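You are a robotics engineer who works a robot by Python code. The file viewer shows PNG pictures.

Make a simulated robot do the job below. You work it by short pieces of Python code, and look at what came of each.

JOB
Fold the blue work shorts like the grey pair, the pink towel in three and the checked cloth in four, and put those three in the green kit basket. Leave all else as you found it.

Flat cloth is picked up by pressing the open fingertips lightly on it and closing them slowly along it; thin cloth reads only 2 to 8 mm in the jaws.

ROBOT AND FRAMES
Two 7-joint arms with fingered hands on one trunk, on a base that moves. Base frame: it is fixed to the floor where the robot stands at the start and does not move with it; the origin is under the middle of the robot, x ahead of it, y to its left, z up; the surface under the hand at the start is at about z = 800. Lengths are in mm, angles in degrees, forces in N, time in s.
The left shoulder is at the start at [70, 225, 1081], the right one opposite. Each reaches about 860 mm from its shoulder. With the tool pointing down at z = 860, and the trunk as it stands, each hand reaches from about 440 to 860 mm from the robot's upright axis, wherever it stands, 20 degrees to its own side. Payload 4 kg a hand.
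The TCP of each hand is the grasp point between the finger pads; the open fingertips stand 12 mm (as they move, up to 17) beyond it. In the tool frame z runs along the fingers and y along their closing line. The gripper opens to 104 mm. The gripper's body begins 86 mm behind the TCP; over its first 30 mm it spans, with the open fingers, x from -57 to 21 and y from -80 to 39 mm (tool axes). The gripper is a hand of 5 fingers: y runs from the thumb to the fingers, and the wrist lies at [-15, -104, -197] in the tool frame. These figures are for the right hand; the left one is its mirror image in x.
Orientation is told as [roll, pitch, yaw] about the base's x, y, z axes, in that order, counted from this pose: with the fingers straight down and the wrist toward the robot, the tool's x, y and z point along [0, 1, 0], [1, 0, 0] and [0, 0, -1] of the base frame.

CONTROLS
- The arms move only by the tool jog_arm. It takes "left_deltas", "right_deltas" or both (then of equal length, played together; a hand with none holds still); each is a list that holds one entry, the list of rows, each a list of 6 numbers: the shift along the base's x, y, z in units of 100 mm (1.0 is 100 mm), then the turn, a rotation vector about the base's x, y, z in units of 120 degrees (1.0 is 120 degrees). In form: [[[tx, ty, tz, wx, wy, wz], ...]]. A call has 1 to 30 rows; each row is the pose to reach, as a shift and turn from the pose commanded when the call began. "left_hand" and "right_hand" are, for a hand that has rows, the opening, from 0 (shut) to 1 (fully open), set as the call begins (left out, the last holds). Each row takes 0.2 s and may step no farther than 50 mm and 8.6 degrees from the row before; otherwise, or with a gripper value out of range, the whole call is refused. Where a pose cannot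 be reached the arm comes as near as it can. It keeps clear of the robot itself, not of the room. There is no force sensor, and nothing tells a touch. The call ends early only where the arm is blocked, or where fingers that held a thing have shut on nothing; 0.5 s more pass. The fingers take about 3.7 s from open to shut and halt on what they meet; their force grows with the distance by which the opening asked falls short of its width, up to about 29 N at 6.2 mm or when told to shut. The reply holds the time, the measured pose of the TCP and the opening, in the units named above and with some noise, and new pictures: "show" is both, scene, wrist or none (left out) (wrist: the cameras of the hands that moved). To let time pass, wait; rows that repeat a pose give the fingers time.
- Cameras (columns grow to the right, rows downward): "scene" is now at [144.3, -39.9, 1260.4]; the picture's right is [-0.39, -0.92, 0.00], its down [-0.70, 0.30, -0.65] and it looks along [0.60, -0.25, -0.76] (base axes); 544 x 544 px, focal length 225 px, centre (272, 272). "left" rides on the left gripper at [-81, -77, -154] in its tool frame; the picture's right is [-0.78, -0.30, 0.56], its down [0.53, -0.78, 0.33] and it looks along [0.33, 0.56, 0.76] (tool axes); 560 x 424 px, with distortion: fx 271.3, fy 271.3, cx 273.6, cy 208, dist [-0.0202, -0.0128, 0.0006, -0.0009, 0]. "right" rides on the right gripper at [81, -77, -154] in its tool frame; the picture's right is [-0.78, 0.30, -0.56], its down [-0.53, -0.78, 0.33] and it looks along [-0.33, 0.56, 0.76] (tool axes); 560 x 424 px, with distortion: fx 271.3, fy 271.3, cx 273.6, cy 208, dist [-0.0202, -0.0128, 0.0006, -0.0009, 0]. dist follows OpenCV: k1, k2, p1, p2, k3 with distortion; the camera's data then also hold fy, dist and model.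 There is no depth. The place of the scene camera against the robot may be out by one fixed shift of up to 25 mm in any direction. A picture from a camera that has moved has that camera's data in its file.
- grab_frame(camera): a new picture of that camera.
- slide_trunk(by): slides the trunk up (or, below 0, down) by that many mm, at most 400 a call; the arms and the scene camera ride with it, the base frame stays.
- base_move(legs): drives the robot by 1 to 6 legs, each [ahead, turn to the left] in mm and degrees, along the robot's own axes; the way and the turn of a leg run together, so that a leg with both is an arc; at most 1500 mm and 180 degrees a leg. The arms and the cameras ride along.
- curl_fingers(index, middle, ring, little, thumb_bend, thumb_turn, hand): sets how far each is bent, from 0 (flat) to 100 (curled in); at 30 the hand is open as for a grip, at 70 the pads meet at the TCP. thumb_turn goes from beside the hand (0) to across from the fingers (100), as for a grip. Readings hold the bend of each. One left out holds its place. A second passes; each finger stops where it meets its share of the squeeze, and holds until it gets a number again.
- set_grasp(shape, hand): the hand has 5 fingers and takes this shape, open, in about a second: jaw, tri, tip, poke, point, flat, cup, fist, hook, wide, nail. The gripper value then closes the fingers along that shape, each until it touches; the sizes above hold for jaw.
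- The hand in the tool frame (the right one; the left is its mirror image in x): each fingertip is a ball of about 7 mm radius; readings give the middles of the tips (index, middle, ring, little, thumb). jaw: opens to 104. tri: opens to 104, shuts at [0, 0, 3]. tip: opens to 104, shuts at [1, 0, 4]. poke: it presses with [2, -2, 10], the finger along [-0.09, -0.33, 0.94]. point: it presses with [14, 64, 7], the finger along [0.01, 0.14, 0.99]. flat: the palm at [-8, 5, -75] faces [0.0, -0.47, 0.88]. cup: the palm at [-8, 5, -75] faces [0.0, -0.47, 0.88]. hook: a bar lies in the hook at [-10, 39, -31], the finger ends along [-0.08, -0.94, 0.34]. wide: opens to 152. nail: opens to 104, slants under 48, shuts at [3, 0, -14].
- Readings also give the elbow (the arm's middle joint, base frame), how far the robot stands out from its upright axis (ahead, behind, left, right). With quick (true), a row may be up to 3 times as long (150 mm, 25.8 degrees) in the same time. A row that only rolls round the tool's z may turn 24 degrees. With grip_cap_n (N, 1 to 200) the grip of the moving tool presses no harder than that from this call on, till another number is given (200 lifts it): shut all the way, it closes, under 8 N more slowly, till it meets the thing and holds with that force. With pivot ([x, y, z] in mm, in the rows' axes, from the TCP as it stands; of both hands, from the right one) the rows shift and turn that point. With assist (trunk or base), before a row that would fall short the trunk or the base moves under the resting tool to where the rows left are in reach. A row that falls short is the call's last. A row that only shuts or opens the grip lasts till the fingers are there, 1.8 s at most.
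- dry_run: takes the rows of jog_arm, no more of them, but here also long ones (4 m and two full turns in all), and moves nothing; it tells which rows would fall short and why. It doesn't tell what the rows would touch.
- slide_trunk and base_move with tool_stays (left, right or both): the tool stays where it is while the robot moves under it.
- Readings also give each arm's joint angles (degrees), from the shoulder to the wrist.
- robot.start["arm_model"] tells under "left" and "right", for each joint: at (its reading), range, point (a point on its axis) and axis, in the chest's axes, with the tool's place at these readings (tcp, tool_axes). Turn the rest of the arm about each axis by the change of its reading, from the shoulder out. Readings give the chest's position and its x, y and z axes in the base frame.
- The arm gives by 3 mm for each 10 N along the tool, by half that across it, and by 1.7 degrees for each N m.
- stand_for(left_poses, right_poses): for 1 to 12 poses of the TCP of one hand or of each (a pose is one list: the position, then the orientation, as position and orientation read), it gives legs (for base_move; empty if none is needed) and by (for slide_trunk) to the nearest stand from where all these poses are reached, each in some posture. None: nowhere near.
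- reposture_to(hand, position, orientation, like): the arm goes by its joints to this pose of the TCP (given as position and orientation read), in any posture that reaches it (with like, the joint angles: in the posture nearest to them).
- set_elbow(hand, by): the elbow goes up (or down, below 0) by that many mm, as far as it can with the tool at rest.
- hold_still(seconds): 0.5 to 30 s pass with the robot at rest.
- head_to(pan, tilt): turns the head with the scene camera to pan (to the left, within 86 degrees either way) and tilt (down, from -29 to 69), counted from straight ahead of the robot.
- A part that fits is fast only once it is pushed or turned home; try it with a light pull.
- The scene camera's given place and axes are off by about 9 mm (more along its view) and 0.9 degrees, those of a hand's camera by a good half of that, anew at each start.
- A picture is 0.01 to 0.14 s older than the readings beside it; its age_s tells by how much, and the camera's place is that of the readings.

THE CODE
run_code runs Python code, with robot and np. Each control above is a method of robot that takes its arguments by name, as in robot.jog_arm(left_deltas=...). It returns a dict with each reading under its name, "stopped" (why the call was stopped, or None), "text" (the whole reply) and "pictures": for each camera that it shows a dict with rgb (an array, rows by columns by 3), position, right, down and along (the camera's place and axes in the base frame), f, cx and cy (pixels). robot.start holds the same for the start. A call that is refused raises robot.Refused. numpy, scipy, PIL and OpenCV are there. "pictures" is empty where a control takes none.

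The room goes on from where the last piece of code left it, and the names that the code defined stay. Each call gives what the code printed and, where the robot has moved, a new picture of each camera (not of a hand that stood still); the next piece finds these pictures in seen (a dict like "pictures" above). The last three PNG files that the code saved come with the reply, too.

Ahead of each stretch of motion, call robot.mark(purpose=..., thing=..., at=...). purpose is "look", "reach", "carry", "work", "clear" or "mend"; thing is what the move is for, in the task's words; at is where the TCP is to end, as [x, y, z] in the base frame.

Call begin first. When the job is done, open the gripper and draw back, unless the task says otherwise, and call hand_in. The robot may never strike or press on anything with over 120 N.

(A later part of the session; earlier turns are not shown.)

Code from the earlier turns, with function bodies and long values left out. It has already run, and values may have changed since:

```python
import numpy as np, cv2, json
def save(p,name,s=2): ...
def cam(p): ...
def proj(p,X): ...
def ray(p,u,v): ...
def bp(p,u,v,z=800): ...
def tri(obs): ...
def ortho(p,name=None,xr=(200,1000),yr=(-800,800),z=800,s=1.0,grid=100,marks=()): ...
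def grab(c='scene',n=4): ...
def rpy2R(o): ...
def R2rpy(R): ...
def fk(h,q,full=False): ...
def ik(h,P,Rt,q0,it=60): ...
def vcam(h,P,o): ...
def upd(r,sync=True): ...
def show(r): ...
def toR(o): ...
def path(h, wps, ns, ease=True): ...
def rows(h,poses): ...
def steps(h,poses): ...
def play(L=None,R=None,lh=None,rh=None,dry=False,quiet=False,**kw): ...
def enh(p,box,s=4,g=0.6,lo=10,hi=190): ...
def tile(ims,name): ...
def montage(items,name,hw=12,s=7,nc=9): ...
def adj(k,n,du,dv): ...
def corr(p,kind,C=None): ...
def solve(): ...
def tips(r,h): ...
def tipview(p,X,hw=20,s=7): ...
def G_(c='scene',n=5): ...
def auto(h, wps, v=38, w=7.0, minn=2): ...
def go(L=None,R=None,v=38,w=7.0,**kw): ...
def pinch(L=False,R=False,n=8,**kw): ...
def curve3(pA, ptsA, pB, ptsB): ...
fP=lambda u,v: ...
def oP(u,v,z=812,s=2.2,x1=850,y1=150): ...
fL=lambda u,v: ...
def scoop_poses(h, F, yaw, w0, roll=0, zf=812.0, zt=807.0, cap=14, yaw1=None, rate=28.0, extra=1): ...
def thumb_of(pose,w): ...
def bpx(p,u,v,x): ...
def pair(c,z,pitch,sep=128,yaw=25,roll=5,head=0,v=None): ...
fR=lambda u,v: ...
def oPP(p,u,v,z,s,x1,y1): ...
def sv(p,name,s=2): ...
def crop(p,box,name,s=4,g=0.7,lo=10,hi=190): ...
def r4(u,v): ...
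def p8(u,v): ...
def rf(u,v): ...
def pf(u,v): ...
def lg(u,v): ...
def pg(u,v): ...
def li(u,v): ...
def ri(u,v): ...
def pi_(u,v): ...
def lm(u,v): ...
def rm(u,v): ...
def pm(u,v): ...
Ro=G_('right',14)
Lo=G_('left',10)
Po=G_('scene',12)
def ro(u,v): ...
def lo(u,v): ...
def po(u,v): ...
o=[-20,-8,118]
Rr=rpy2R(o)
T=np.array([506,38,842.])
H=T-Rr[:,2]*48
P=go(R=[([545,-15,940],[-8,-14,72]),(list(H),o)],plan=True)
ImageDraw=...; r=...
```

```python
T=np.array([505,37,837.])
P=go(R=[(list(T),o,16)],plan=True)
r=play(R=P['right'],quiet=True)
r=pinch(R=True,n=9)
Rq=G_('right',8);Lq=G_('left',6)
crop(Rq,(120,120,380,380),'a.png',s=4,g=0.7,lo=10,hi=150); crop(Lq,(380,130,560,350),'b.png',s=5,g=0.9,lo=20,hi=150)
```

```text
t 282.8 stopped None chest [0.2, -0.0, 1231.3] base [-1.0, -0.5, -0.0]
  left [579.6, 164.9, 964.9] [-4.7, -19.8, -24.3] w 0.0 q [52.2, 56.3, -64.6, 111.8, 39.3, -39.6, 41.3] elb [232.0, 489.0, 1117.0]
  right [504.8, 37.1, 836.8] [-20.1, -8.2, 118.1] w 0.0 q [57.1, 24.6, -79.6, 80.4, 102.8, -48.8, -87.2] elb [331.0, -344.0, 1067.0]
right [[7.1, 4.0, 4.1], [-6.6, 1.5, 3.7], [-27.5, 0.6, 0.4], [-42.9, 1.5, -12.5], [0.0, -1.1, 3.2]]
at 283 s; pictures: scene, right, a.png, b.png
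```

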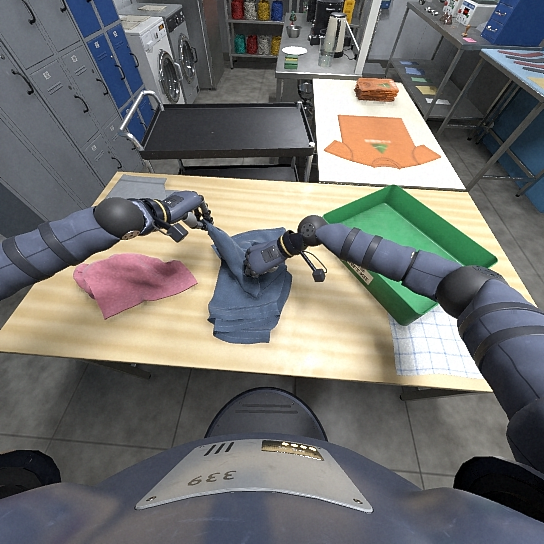

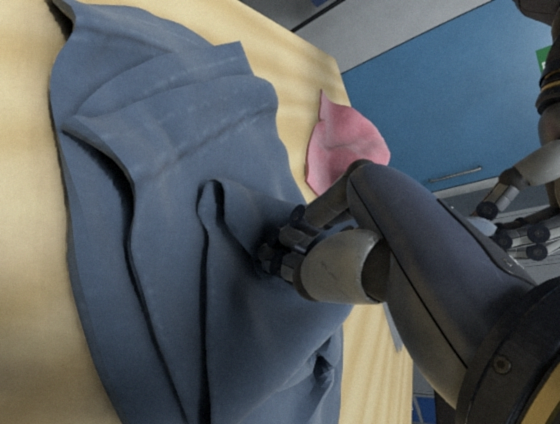

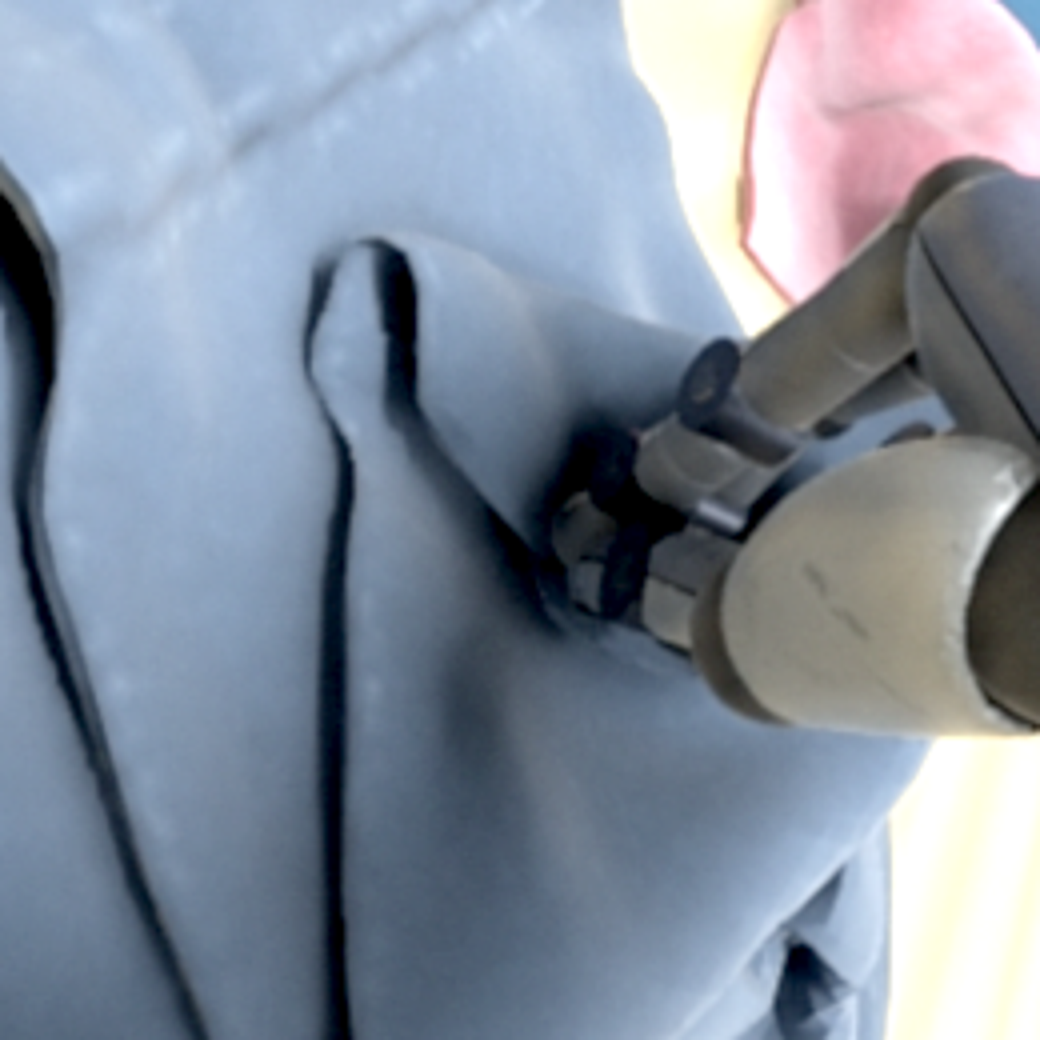

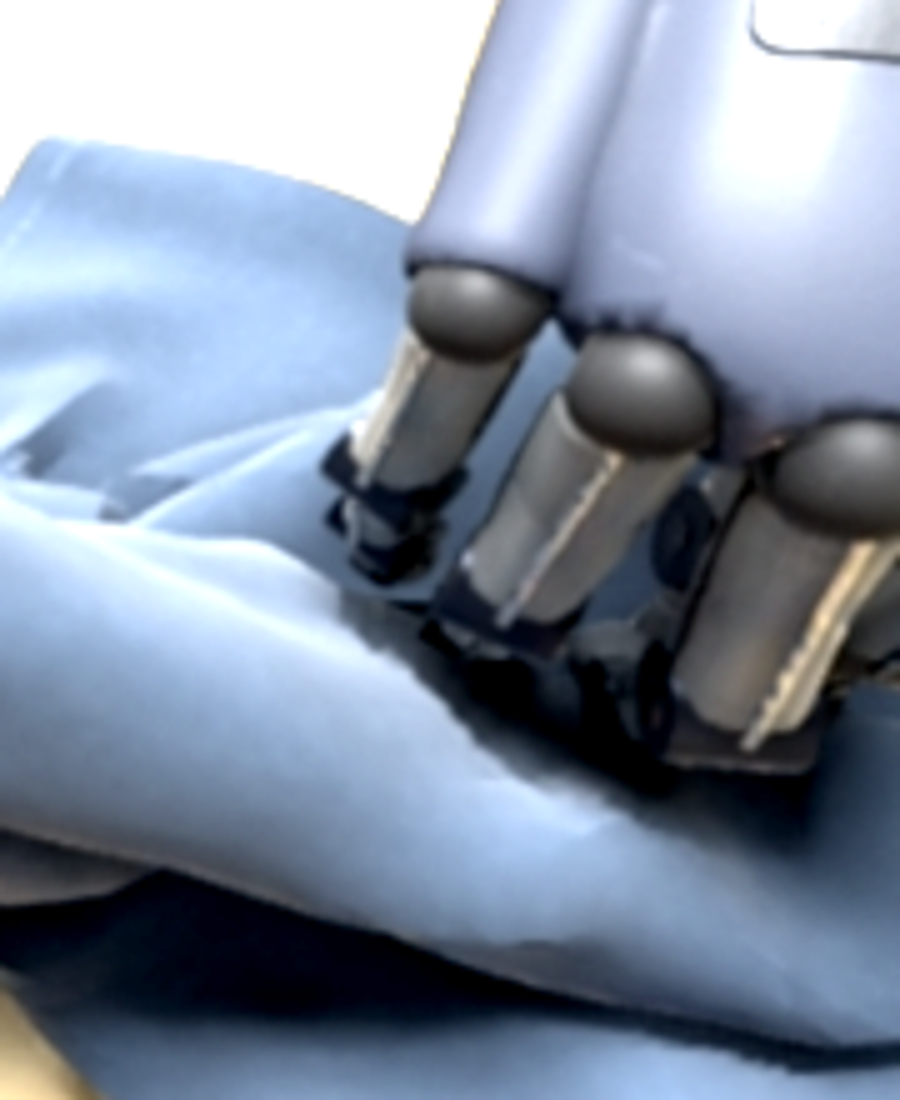

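```python
robot.mark(purpose="mend",thing="blue work shorts (rest the hem flap on the table for a pressed pinch)",at=[490,45,895])
P=go(R=[([497,28,880],[-12,-6,105],20),([485,35,900],[0,-2,55])],L=[([605,180,915],[-5,-15,-24]),([635,195,832],[-5,-8,-24])],plan=True)
r=play(L=P['left'],R=P['right'],rh=0.68)
Rr_=G_('right',8);Lr=G_('left',6);Pr=G_('scene',6)
crop(Rr_,(60,60,380,380),'a.png',s=3.5,g=0.8,lo=10,hi=150); crop(Lr,(280,60,560,350),'b.png',s=4,g=0.9,lo=20,hi=160);crop(Pr,(195,215,305,325),'c.png',s=9,g=0.9,lo=30,hi=160)
```

```text
t 285.2 stopped None chest [0.2, 0.2, 1230.5] base [-1.0, -0.5, -0.0]
  left [634.6, 195.4, 832.4] [-4.8, -8.1, -24.3] w 0.0 q [55.4, 44.5, -75.8, 81.6, 57.5, -31.4, 20.1] elb [278.0, 442.0, 1093.0]
  right [485.2, 35.7, 900.0] [0.0, -2.3, 54.9] w 72.4 q [64.0, 27.9, -83.7, 105.5, 49.8, -53.9, 26.8] elb [341.0, -362.0, 1101.0]
at 285 s; pictures: scene, right, left, a.png, b.png, c.png
```

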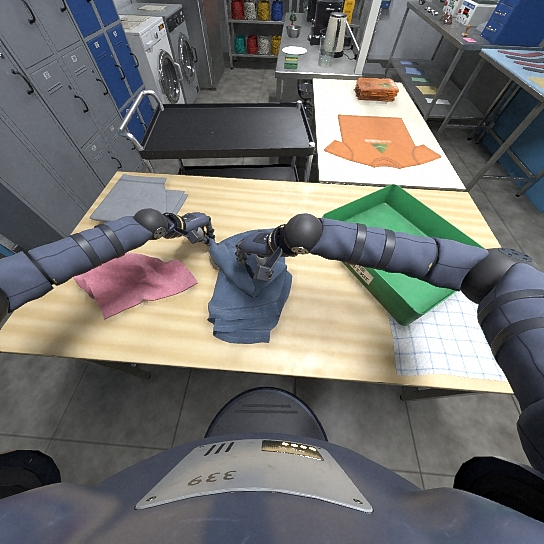

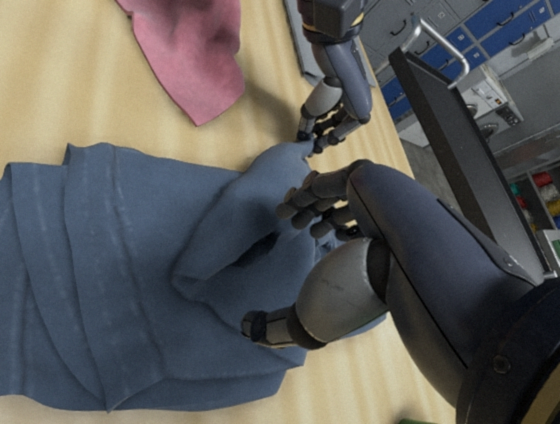

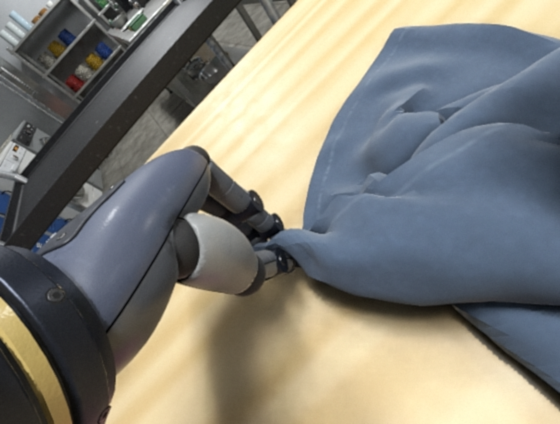

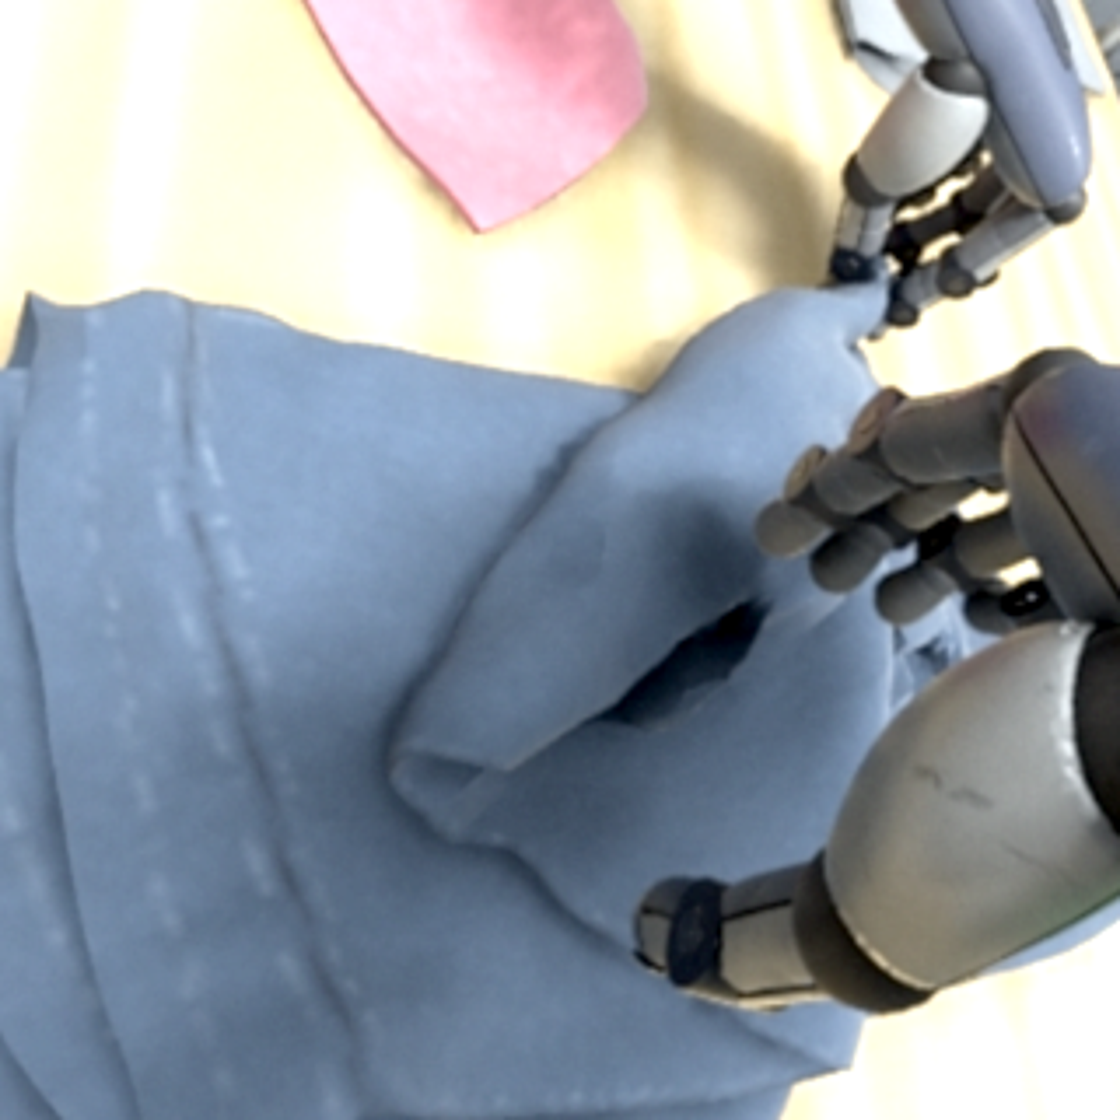

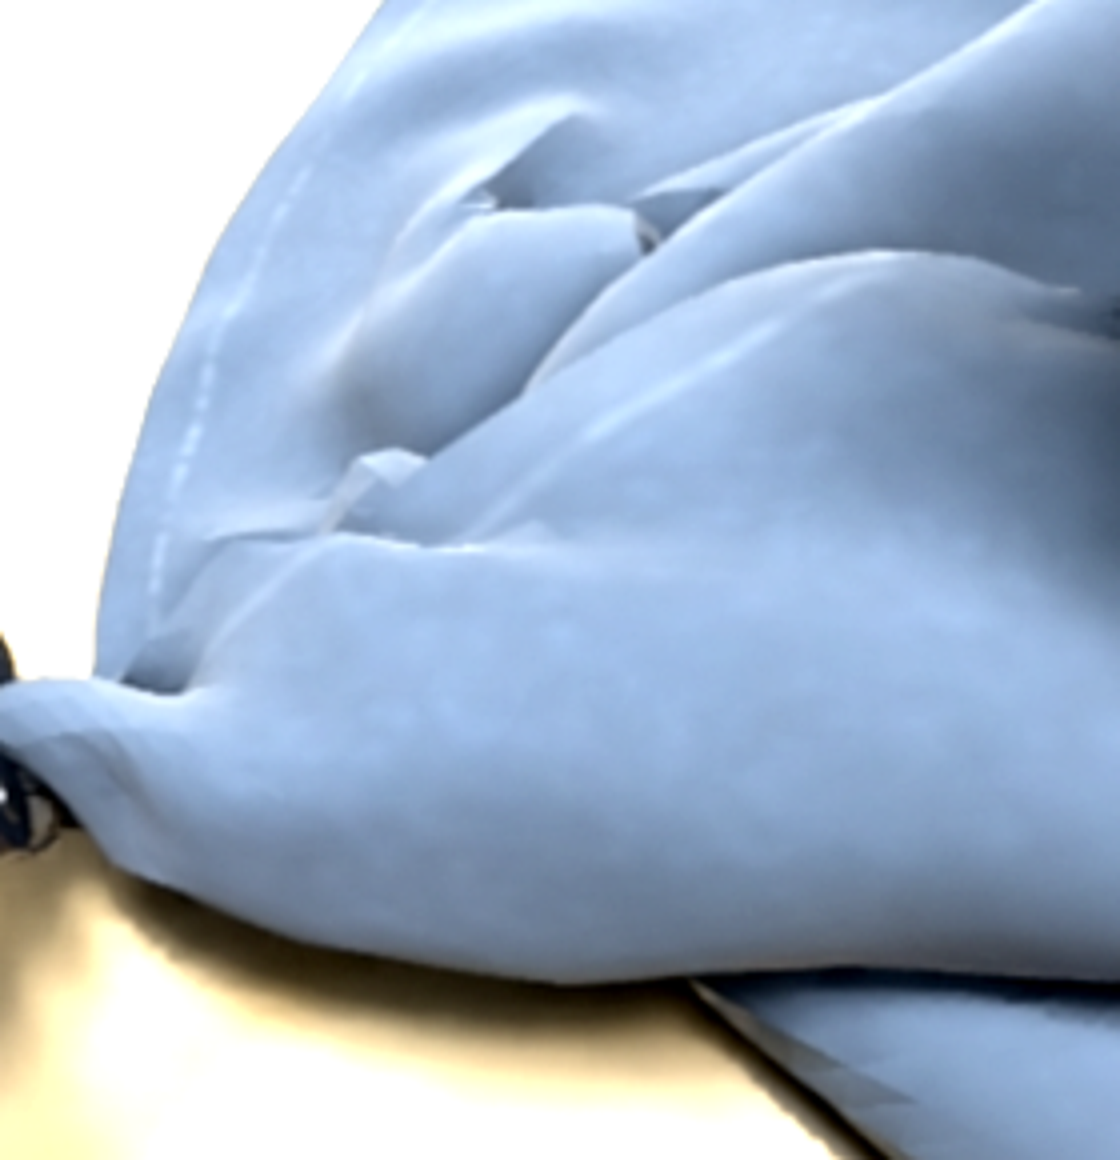

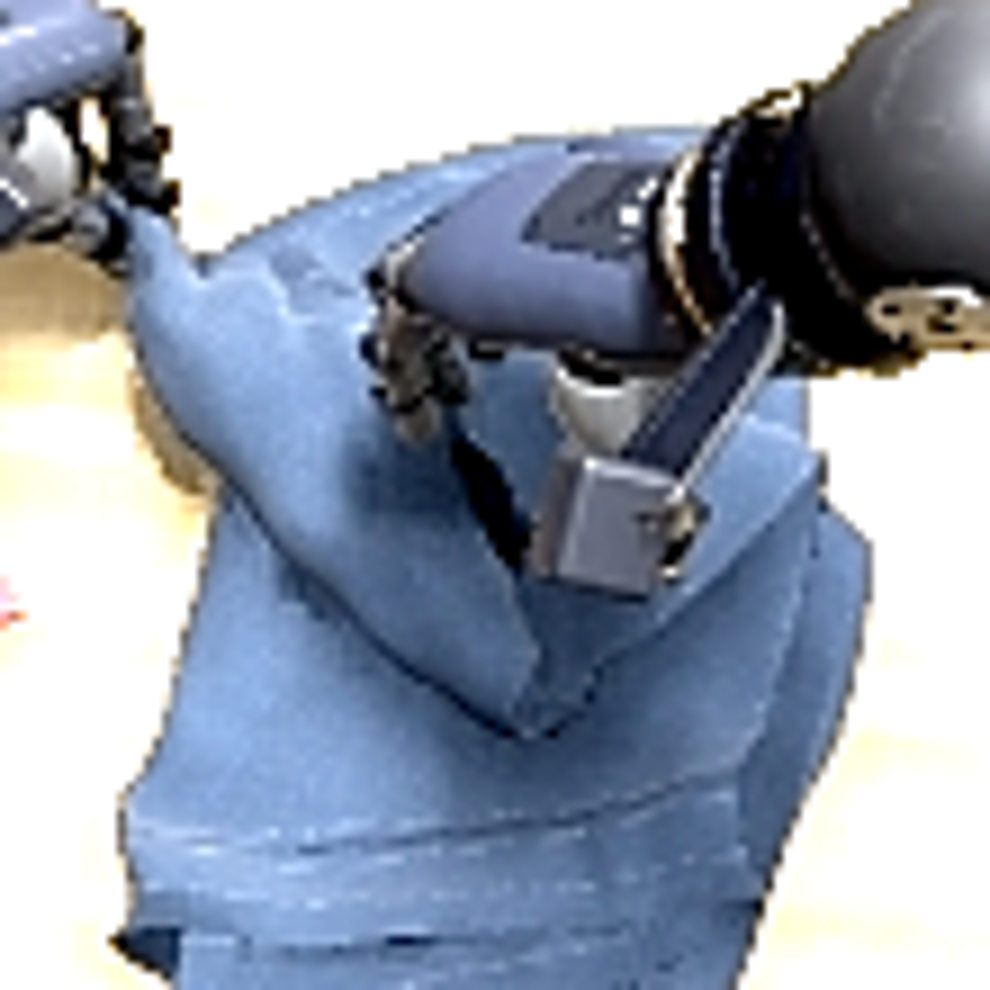

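```python
def rr(u,v): return (Rr_,60+u/3.5-0.36,60+v/3.5-0.36)
def pr(u,v): return (Pr,195+u/9-0.44,215+v/9-0.44)
for n,l in [('ear',[rr(392,770),pr(520,735)]),('edge a',[rr(505,770),pr(540,650)]),('slit a',[rr(610,715),pr(522,570)]),('slit b',[rr(760,600),pr(455,440)])]:
    print(n,tri(l))
ortho(Rr_,'a.png',(400,680),(-70,210),825,4.0,20)
ortho(Lr,'b.png',(400,680),(-70,210),825,4.0,20)
```

```text
ear (array([434.86726917,  42.77081782, 828.3805821 ]), [array([ 0.1, -1.7]), array([0.4, 0.1])])
edge a (array([448.12852276,  35.53794224, 859.73596768]), [array([ 0., -2.]), array([0.5, 0.1])])
slit a (array([475.41660429,  43.13357703, 859.61551213]), [array([ 1.1, -1.5]), array([0.3, 0.4])])
slit b (array([536.82939028,  70.70050627, 843.46932236]), [array([-0.5, -0.2]), array([ 0.1, -0.1])])
at 285 s; pictures: a.png, b.png
```

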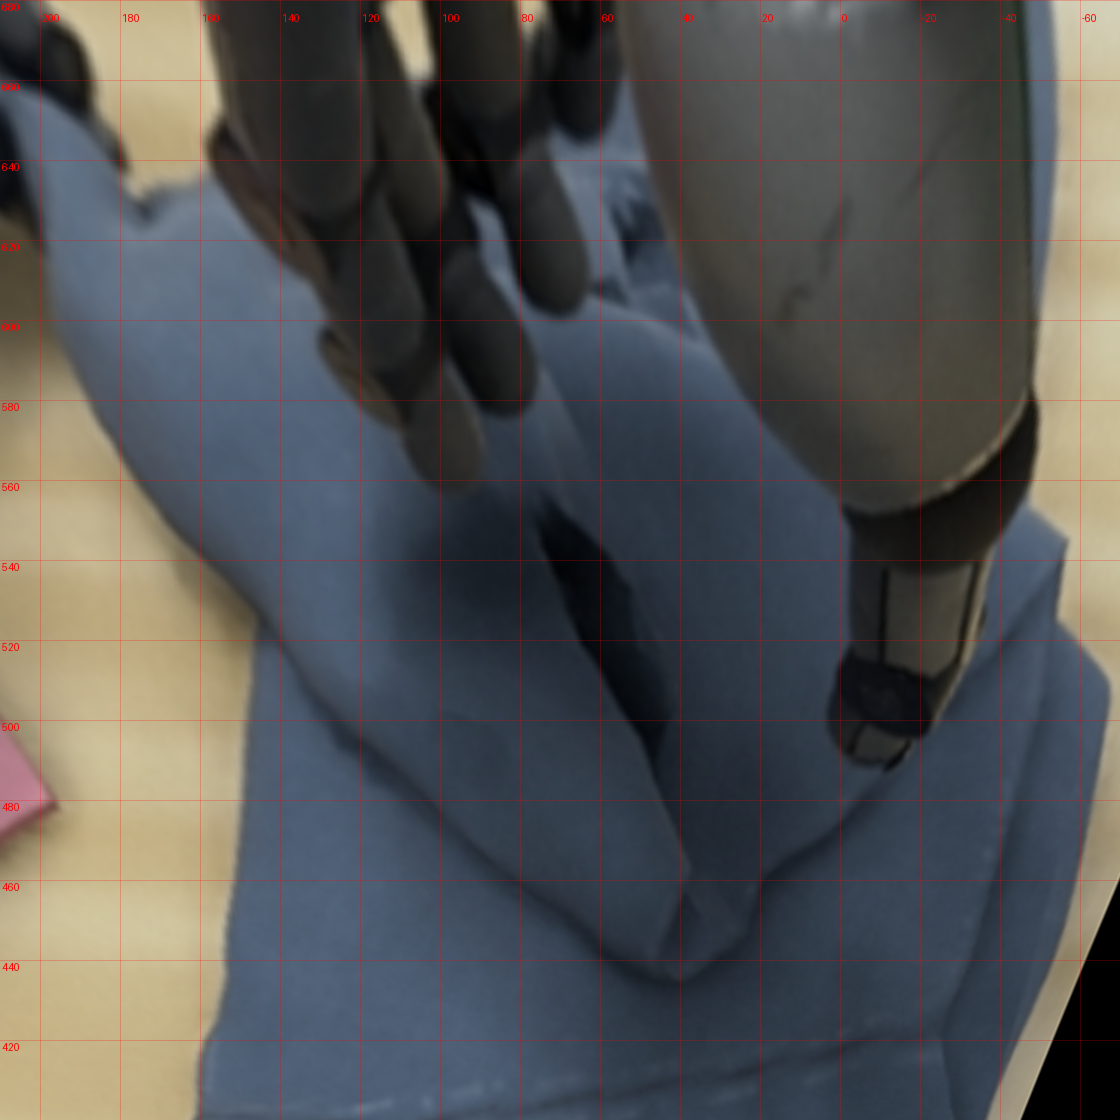

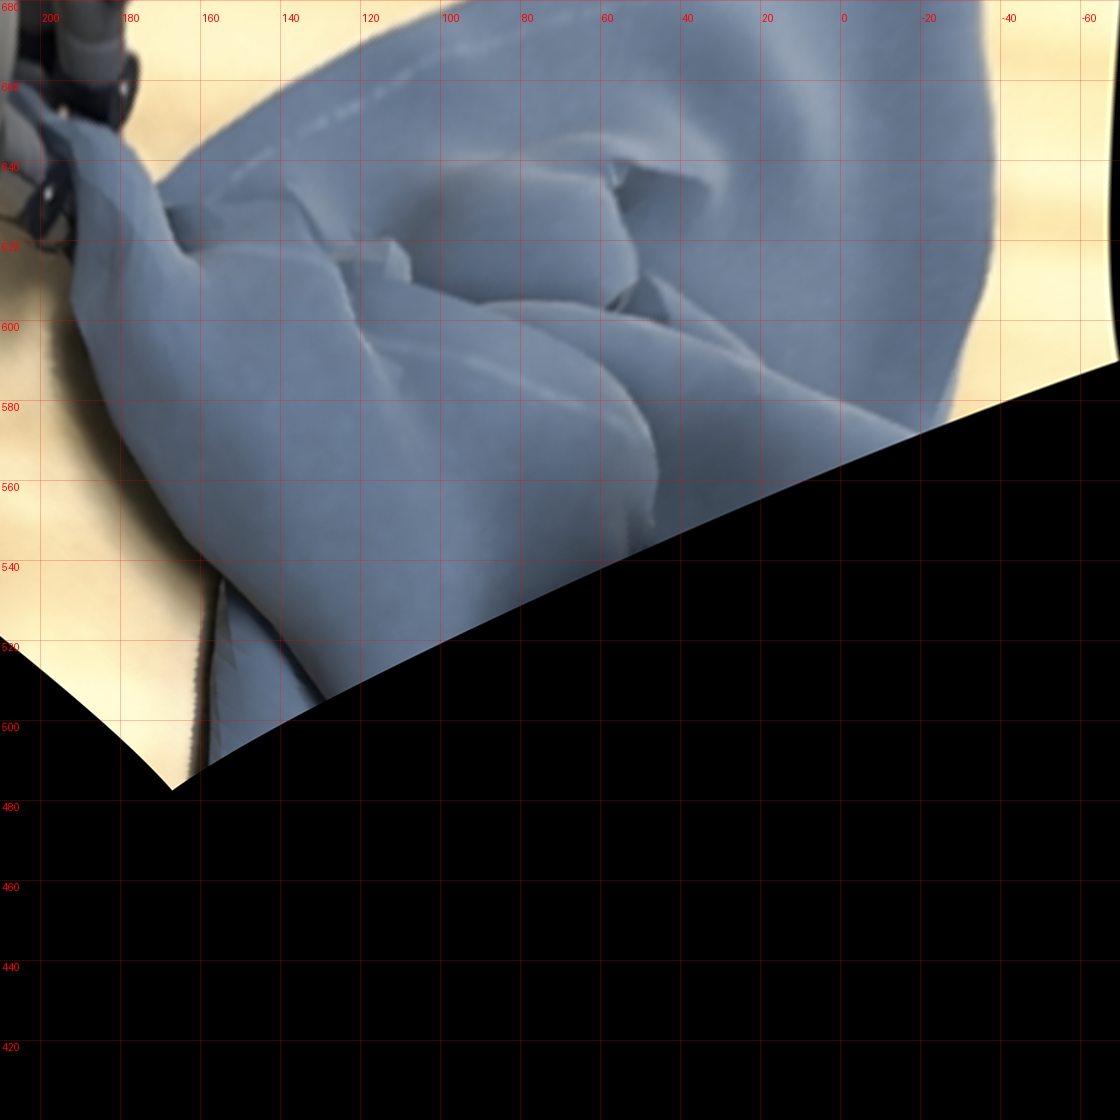

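```python
o=[0,-38,104]; Rr=rpy2R(o); th=np.array([0,-33,3.]); 
TH0=np.array([528,28,846.]); T0=TH0-Rr@th
TH1=np.array([516,78,834.]); T1=TH1-Rr@th
print(T0,T1)
P=go(R=[([505,35,895],[0,-22,82]),(list(T0),o)],plan=True)
r=play(R=P['right']+[(T1,Rr)],dry=True)
if 'every row is in reach' in r['text']:
    robot.mark(purpose="mend",thing="blue work shorts (thumb under the hem flap)",at=list(T1))
    r=play(R=P['right'],rh=0.48)
    Rs=G_('right',8);Ls=G_('left',6)
    crop(Rs,(100,120,360,400),'a.png',s=4,g=0.7,lo=10,hi=150); crop(Ls,(340,0,560,280),'b.png',s=4,g=0.9,lo=20,hi=160)
```

```text
[522.15580315  51.4397933  868.68086095] [510.15580315 101.4397933  856.68086095]
R steps [52.8  7.4]
every row is in reach
right fingertips at the last pose, as now bent (base frame): [[496.0, 135.0, 880.0], [512.0, 139.0, 880.0], [529.0, 142.0, 882.0], [545.0, 137.0, 894.0], [518.0, 70.0, 828.0]]
t 287.6 stopped None chest [0.0, -0.1, 1232.0] base [-1.0, -0.5, -0.0]
  left [634.4, 195.5, 832.5] [-4.7, -8.1, -24.3] w 0.0 q [55.3, 44.4, -75.9, 81.5, 57.4, -31.2, 20.1] elb [278.0, 442.0, 1094.0]
  right [522.4, 51.8, 869.3] [0.1, -38.3, 104.0] w 49.3 q [50.6, 15.1, -62.8, 53.3, 129.7, -69.0, -97.0] elb [326.0, -294.0, 1034.0]
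at 288 s; pictures: scene, right, a.png, b.png
```

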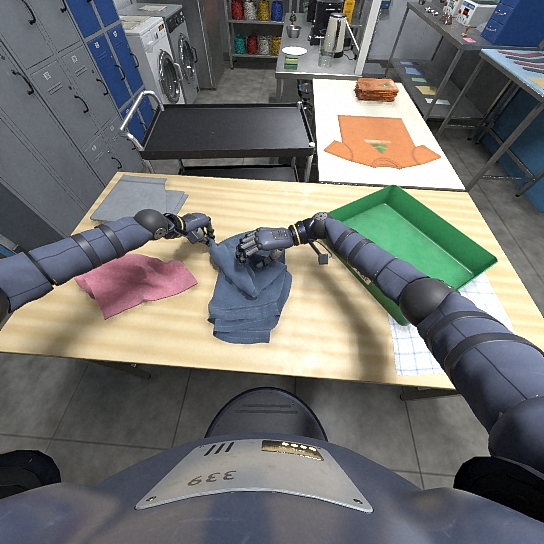

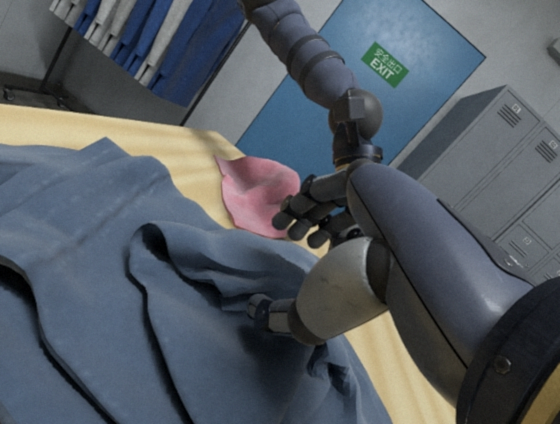

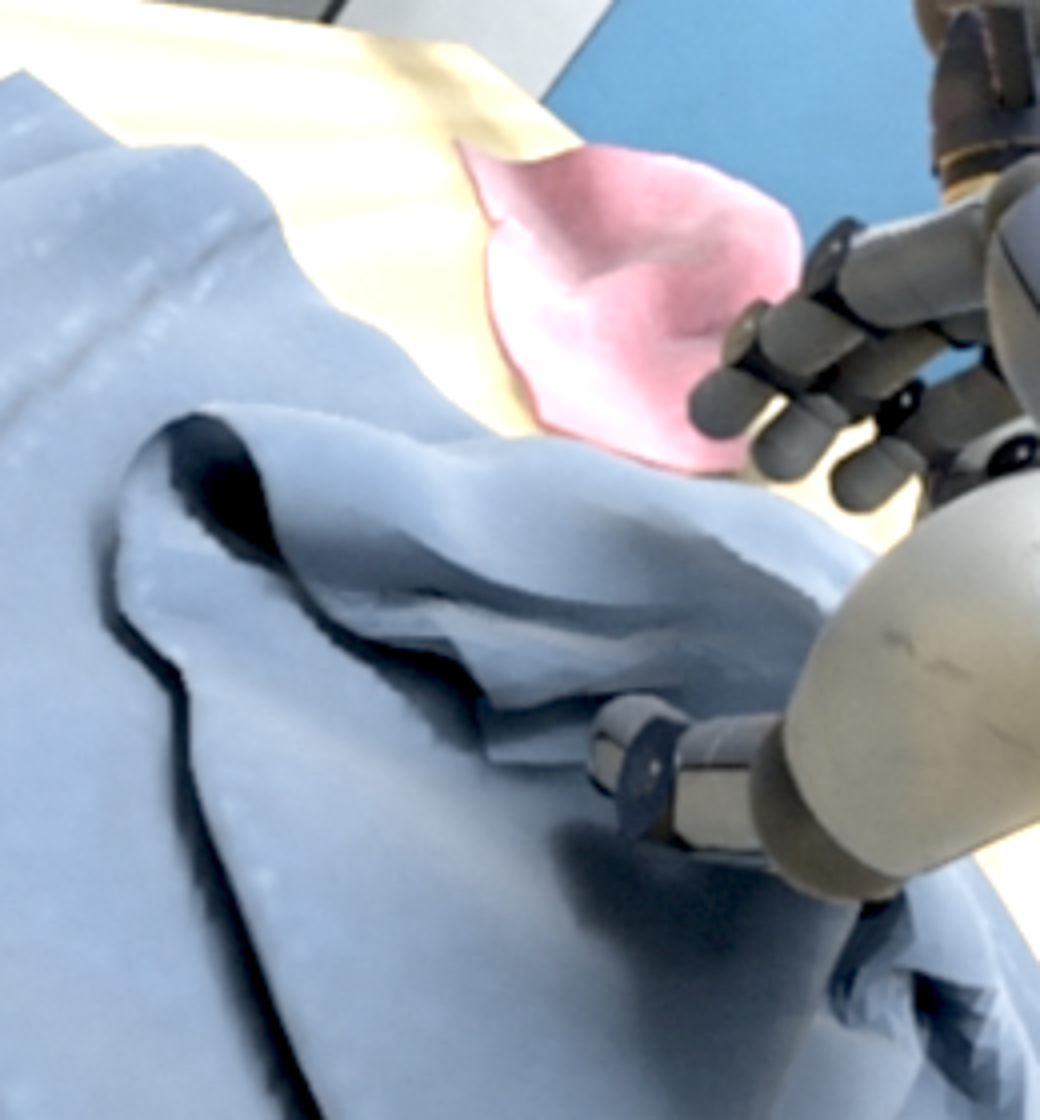

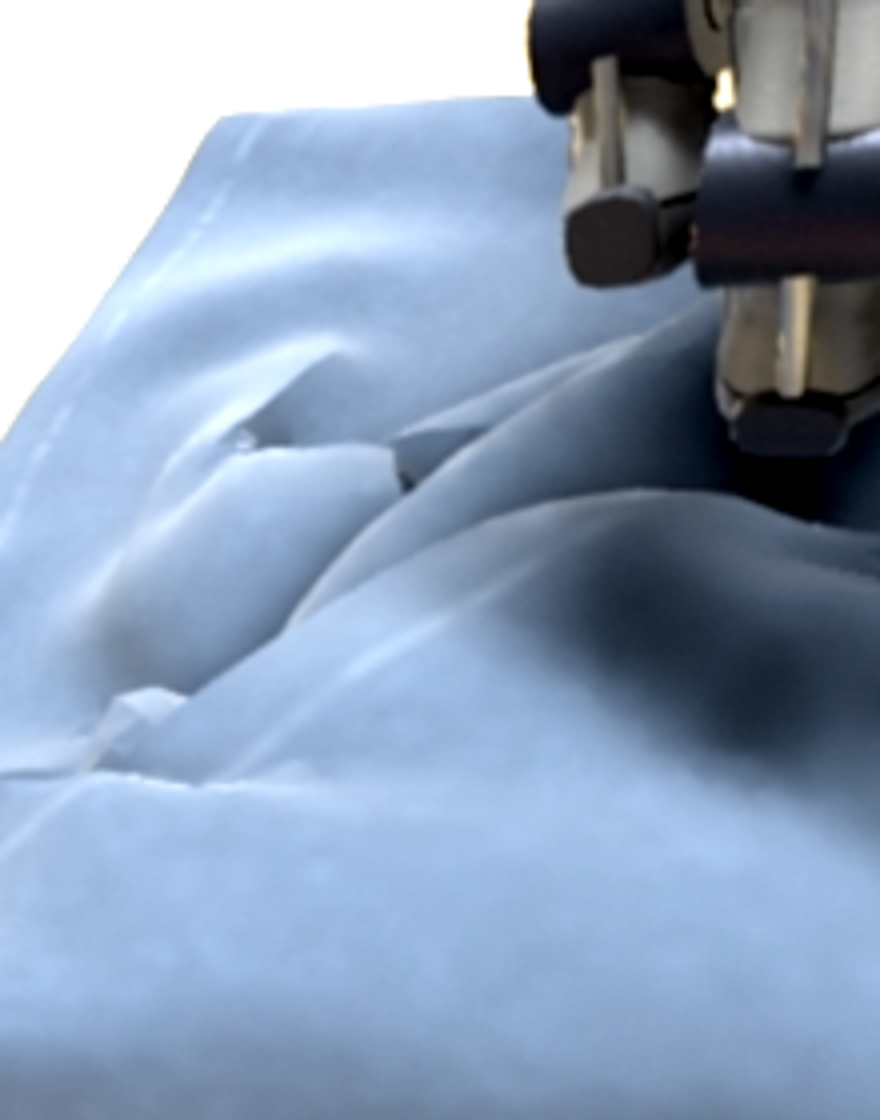

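```python
def rs(u,v): return (Rs,100+u/4-0.375,120+v/4-0.375)
print(Rs['position'],Rr_['position'],Ls['position'])
for n,q in [('corner',(490,762)),('pleat1',(495,708)),('pleat2',(450,615)),('crest',(600,605)),('hemR',(590,765)),('seam',(270,540)),('ear',(120,520))]:
    print(n,[np.round(bp(*rs(*q),z)[:2]) for z in (815,825,835,845,855)])
    pts=[proj(Rr_,bp(*rs(*q),z)) for z in (815,825,835,845,855)]
    print('   in Rr crop',[tuple(np.round((np.array(p)-60+0.36)*3.5)) for p in pts])
im=enh(Rr_,(160,200,310,320),8,0.7,8,120); d=ImageDraw.Draw(im)
for q,c in [((490,762),'red'),((495,708),'yellow'),((450,615),'lime'),((600,605),'cyan')]:
    for z in (815,825,835,845,855):
        u=proj(Rr_,bp(*rs(*q),z)); x,y=(u[0]-160+0.5)*8,(u[1]-200+0.5)*8; d.ellipse((x-3,y-3,x+3,y+3),outline=c); d.text((x+4,y),str(z),fill=c)
im.save('a.png')
```

```text
[ 479.4848798  -120.44154904  942.69433985] [ 368.91210203   15.18927206 1051.45484655] [512.16318537 178.36799243 981.92632547]
corner [array([516.,  45.]), array([513.,  32.]), array([510.,  19.]), array([508.,   6.]), array([505.,  -7.])]
   in Rr crop [(np.float64(666.0), np.float64(719.0)), (np.float64(685.0), np.float64(759.0)), (np.float64(706.0), np.float64(804.0)), (np.float64(729.0), np.float64(853.0)), (np.float64(755.0), np.float64(908.0))]
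pleat1 [array([513.,  59.]), array([510.,  45.]), array([508.,  31.]), array([505.,  17.]), array([502.,   3.])]
   in Rr crop [(np.float64(647.0), np.float64(673.0)), (np.float64(666.0), np.float64(715.0)), (np.float64(688.0), np.float64(761.0)), (np.float64(712.0), np.float64(812.0)), (np.float64(738.0), np.float64(869.0))]
pleat2 [array([496.,  75.]), array([495.,  60.]), array([494.,  44.]), array([492.,  29.]), array([491.,  14.])]
   in Rr crop [(np.float64(585.0), np.float64(623.0)), (np.float64(607.0), np.float64(668.0)), (np.float64(631.0), np.float64(716.0)), (np.float64(658.0), np.float64(770.0)), (np.float64(688.0), np.float64(830.0))]
crest [array([527., 116.]), array([523.,  97.]), array([519.,  79.]), array([516.,  60.]), array([512.,  42.])]
   in Rr crop [(np.float64(648.0), np.float64(491.0)), (np.float64(666.0), np.float64(535.0)), (np.float64(686.0), np.float64(584.0)), (np.float64(708.0), np.float64(639.0)), (np.float64(733.0), np.float64(700.0))]
hemR [array([535.,  62.]), array([531.,  47.]), array([527.,  33.]), array([522.,  19.]), array([518.,   5.])]
   in Rr crop [(np.float64(708.0), np.float64(656.0)), (np.float64(724.0), np.float64(697.0)), (np.float64(743.0), np.float64(741.0)), (np.float64(763.0), np.float64(791.0)), (np.float64(786.0), np.float64(846.0))]
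seam [array([460.,  60.]), array([461.,  46.]), array([463.,  32.]), array([464.,  18.]), array([466.,   4.])]
   in Rr crop [(np.float64(467.0), np.float64(690.0)), (np.float64(496.0), np.float64(736.0)), (np.float64(527.0), np.float64(787.0)), (np.float64(561.0), np.float64(843.0)), (np.float64(599.0), np.float64(904.0))]
ear [array([440.,  40.]), array([443.,  28.]), array([446.,  15.]), array([449.,   2.]), array([452., -10.])]
   in Rr crop [(np.float64(398.0), np.float64(782.0)), (np.float64(431.0), np.float64(828.0)), (np.float64(468.0), np.float64(878.0)), (np.float64(507.0), np.float64(933.0)), (np.float64(551.0), np.float64(992.0))]
at 288 s; pictures: a.png
```

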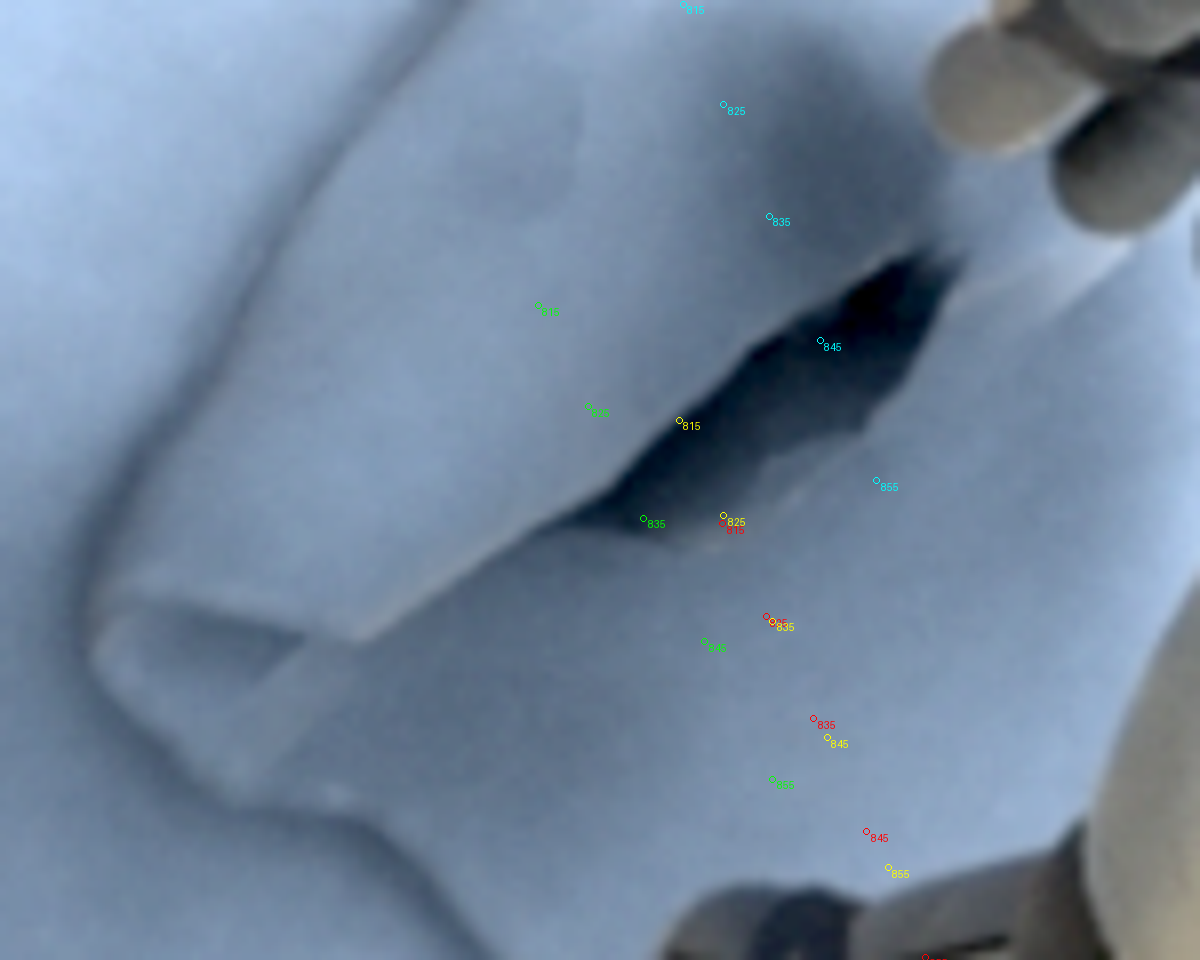

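```python
o=[0,-5,104]; T=np.array([516,60,829.5])
P=go(R=[([519,56,848],[0,-16,104]),(list(T),o,12)],plan=True)
r=play(R=P['right'],rh=0.64,quiet=True)
print(tips(r,'right'))
r=pinch(R=True,n=11)
Rt=G_('right',8);Lt=G_('left',6)
crop(Rt,(120,120,380,380),'a.png',s=4,g=0.7,lo=10,hi=150); crop(Lt,(340,30,560,310),'b.png',s=4,g=0.9,lo=20,hi=160)
```

```text
[[500.60296594  98.08938231 830.06852033]
 [517.09973105 102.59502473 829.13796811]
 [533.54987619 106.9334538  832.3098379 ]
 [547.98614086 110.81297002 845.52927875]
 [525.80122716  20.18693124 824.04973734]]
t 294.4 stopped None chest [-0.1, 0.1, 1230.8] base [-1.0, -0.5, -0.0]
  left [634.2, 195.2, 832.4] [-4.7, -8.1, -24.3] w 0.0 q [55.4, 44.5, -75.8, 81.7, 57.3, -31.4, 20.3] elb [278.0, 442.0, 1093.0]
  right [516.1, 60.0, 830.1] [0.1, -5.0, 104.1] w 0.0 q [63.9, 13.5, -85.2, 64.8, 106.6, -56.0, -67.5] elb [363.0, -283.0, 1089.0]
right [[5.9, 4.1, 4.7], [-12.1, 3.9, 3.1], [-26.9, 1.0, 1.5], [-42.5, 1.7, -12.0], [0.3, -10.0, 4.1]]
at 294 s; pictures: scene, right, a.png, b.png
```

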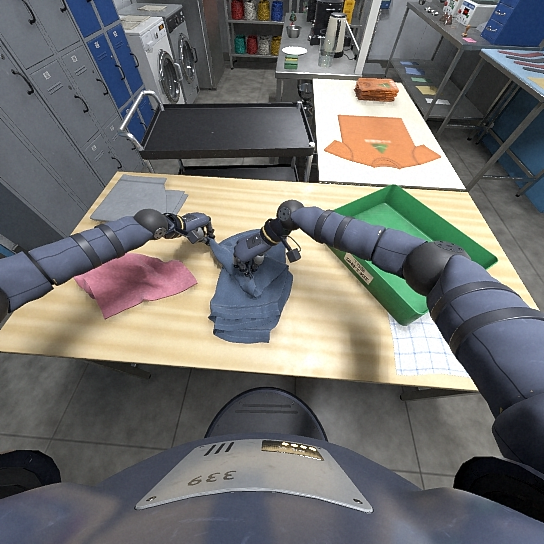

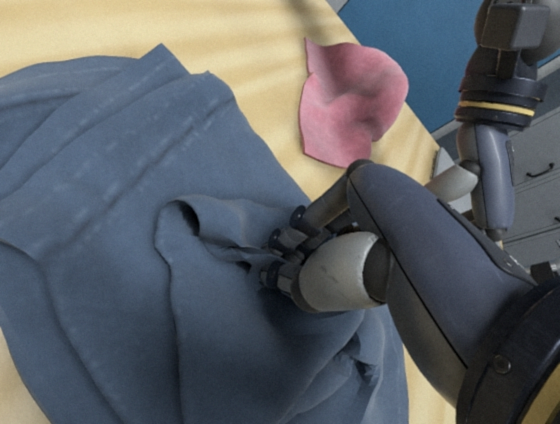

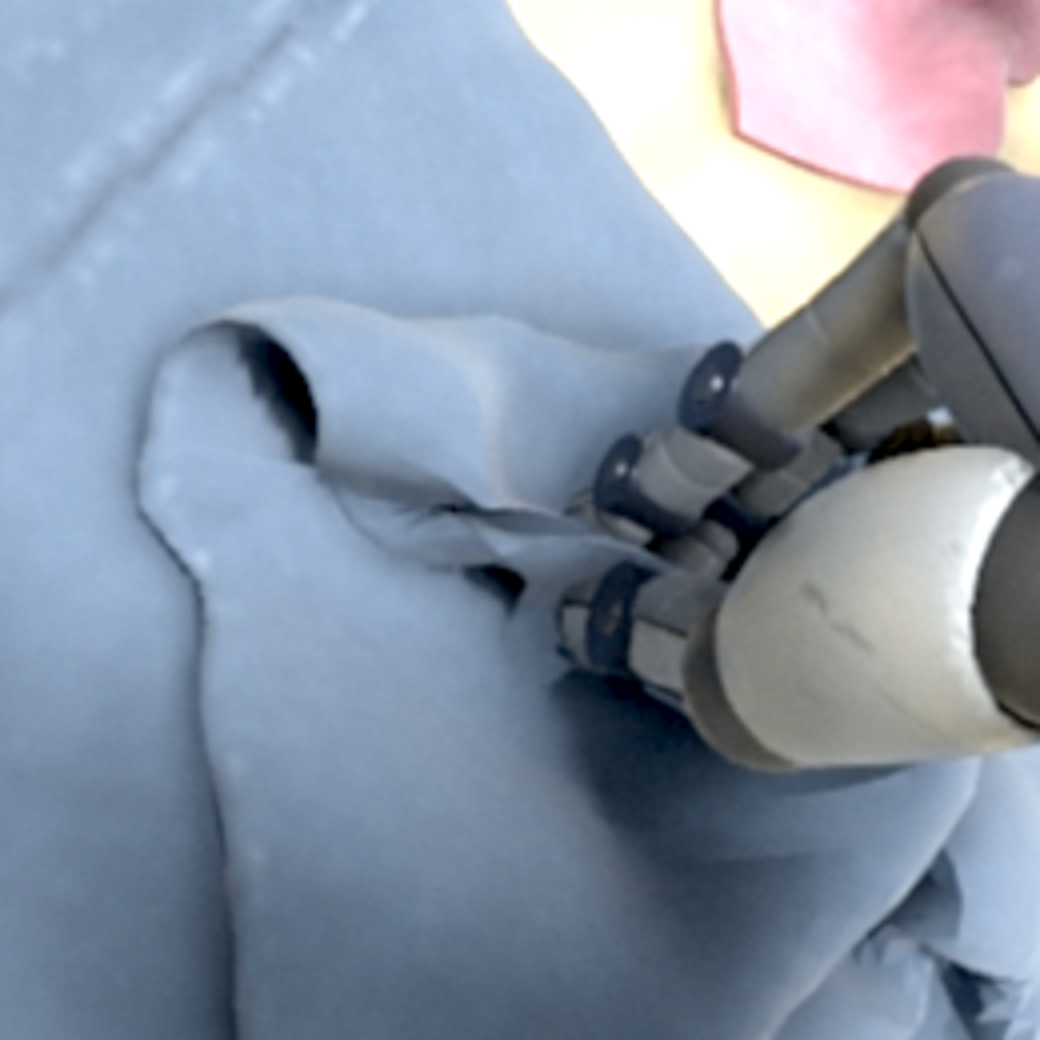

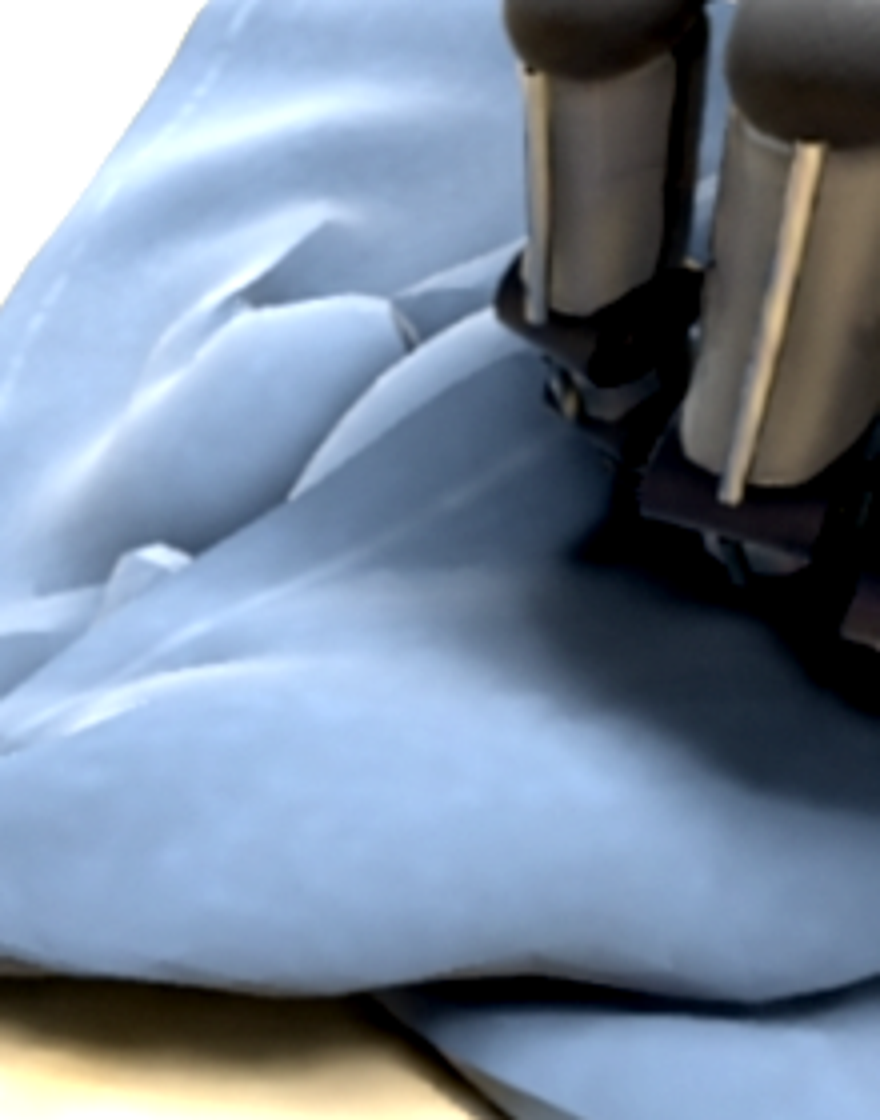

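```python
robot.mark(purpose="work",thing="blue work shorts (unroll the upper leg)",at=[575,5,1000])
r=go(R=[([510,50,910],[0,-8,98]),([575,5,1000],[3,-12,70])],L=[([622,188,880],[-5,-10,-26]),([625,178,940],[-5,-14,-30])],v=28)
print(r['left_fingertips'],r['right_fingertips'])
Ru=G_('right',6);Lu=G_('left',6);Pu=G_('scene',6)
crop(Lu,(230,0,560,424),'a.png',s=3,g=0.7,hi=170); crop(Ru,(0,60,380,424),'b.png',s=3,g=0.7,hi=170); crop(Pu,(185,165,325,355),'c.png',s=6)
```

```text
t 296.5 stopped None chest [0.4, 0.1, 1231.5] base [-1.0, -0.5, -0.0]
  left [624.3, 174.2, 942.2] [-5.1, -14.2, -30.3] w 0.0 q [62.2, 51.1, -73.3, 95.0, 63.6, -35.3, 17.7] elb [269.0, 470.0, 1133.0]
  right [573.7, 7.7, 999.8] [3.6, -12.3, 70.5] w 0.0 q [77.4, 31.2, -82.3, 86.7, 100.3, -44.7, -23.7] elb [356.0, -379.0, 1170.0]
[[-6.7, 11.8, 6.8], [11.9, 1.3, 4.0], [27.8, 0.1, -0.3], [43.0, 0.8, -11.6], [-4.3, -4.8, 2.9]] [[5.9, 4.1, 4.7], [-11.7, 4.9, 5.5], [-27.9, 6.6, 2.8], [-42.5, 1.7, -12.0], [-1.1, -9.5, 4.0]]
at 297 s; pictures: scene, right, left, a.png, b.png, c.png
```

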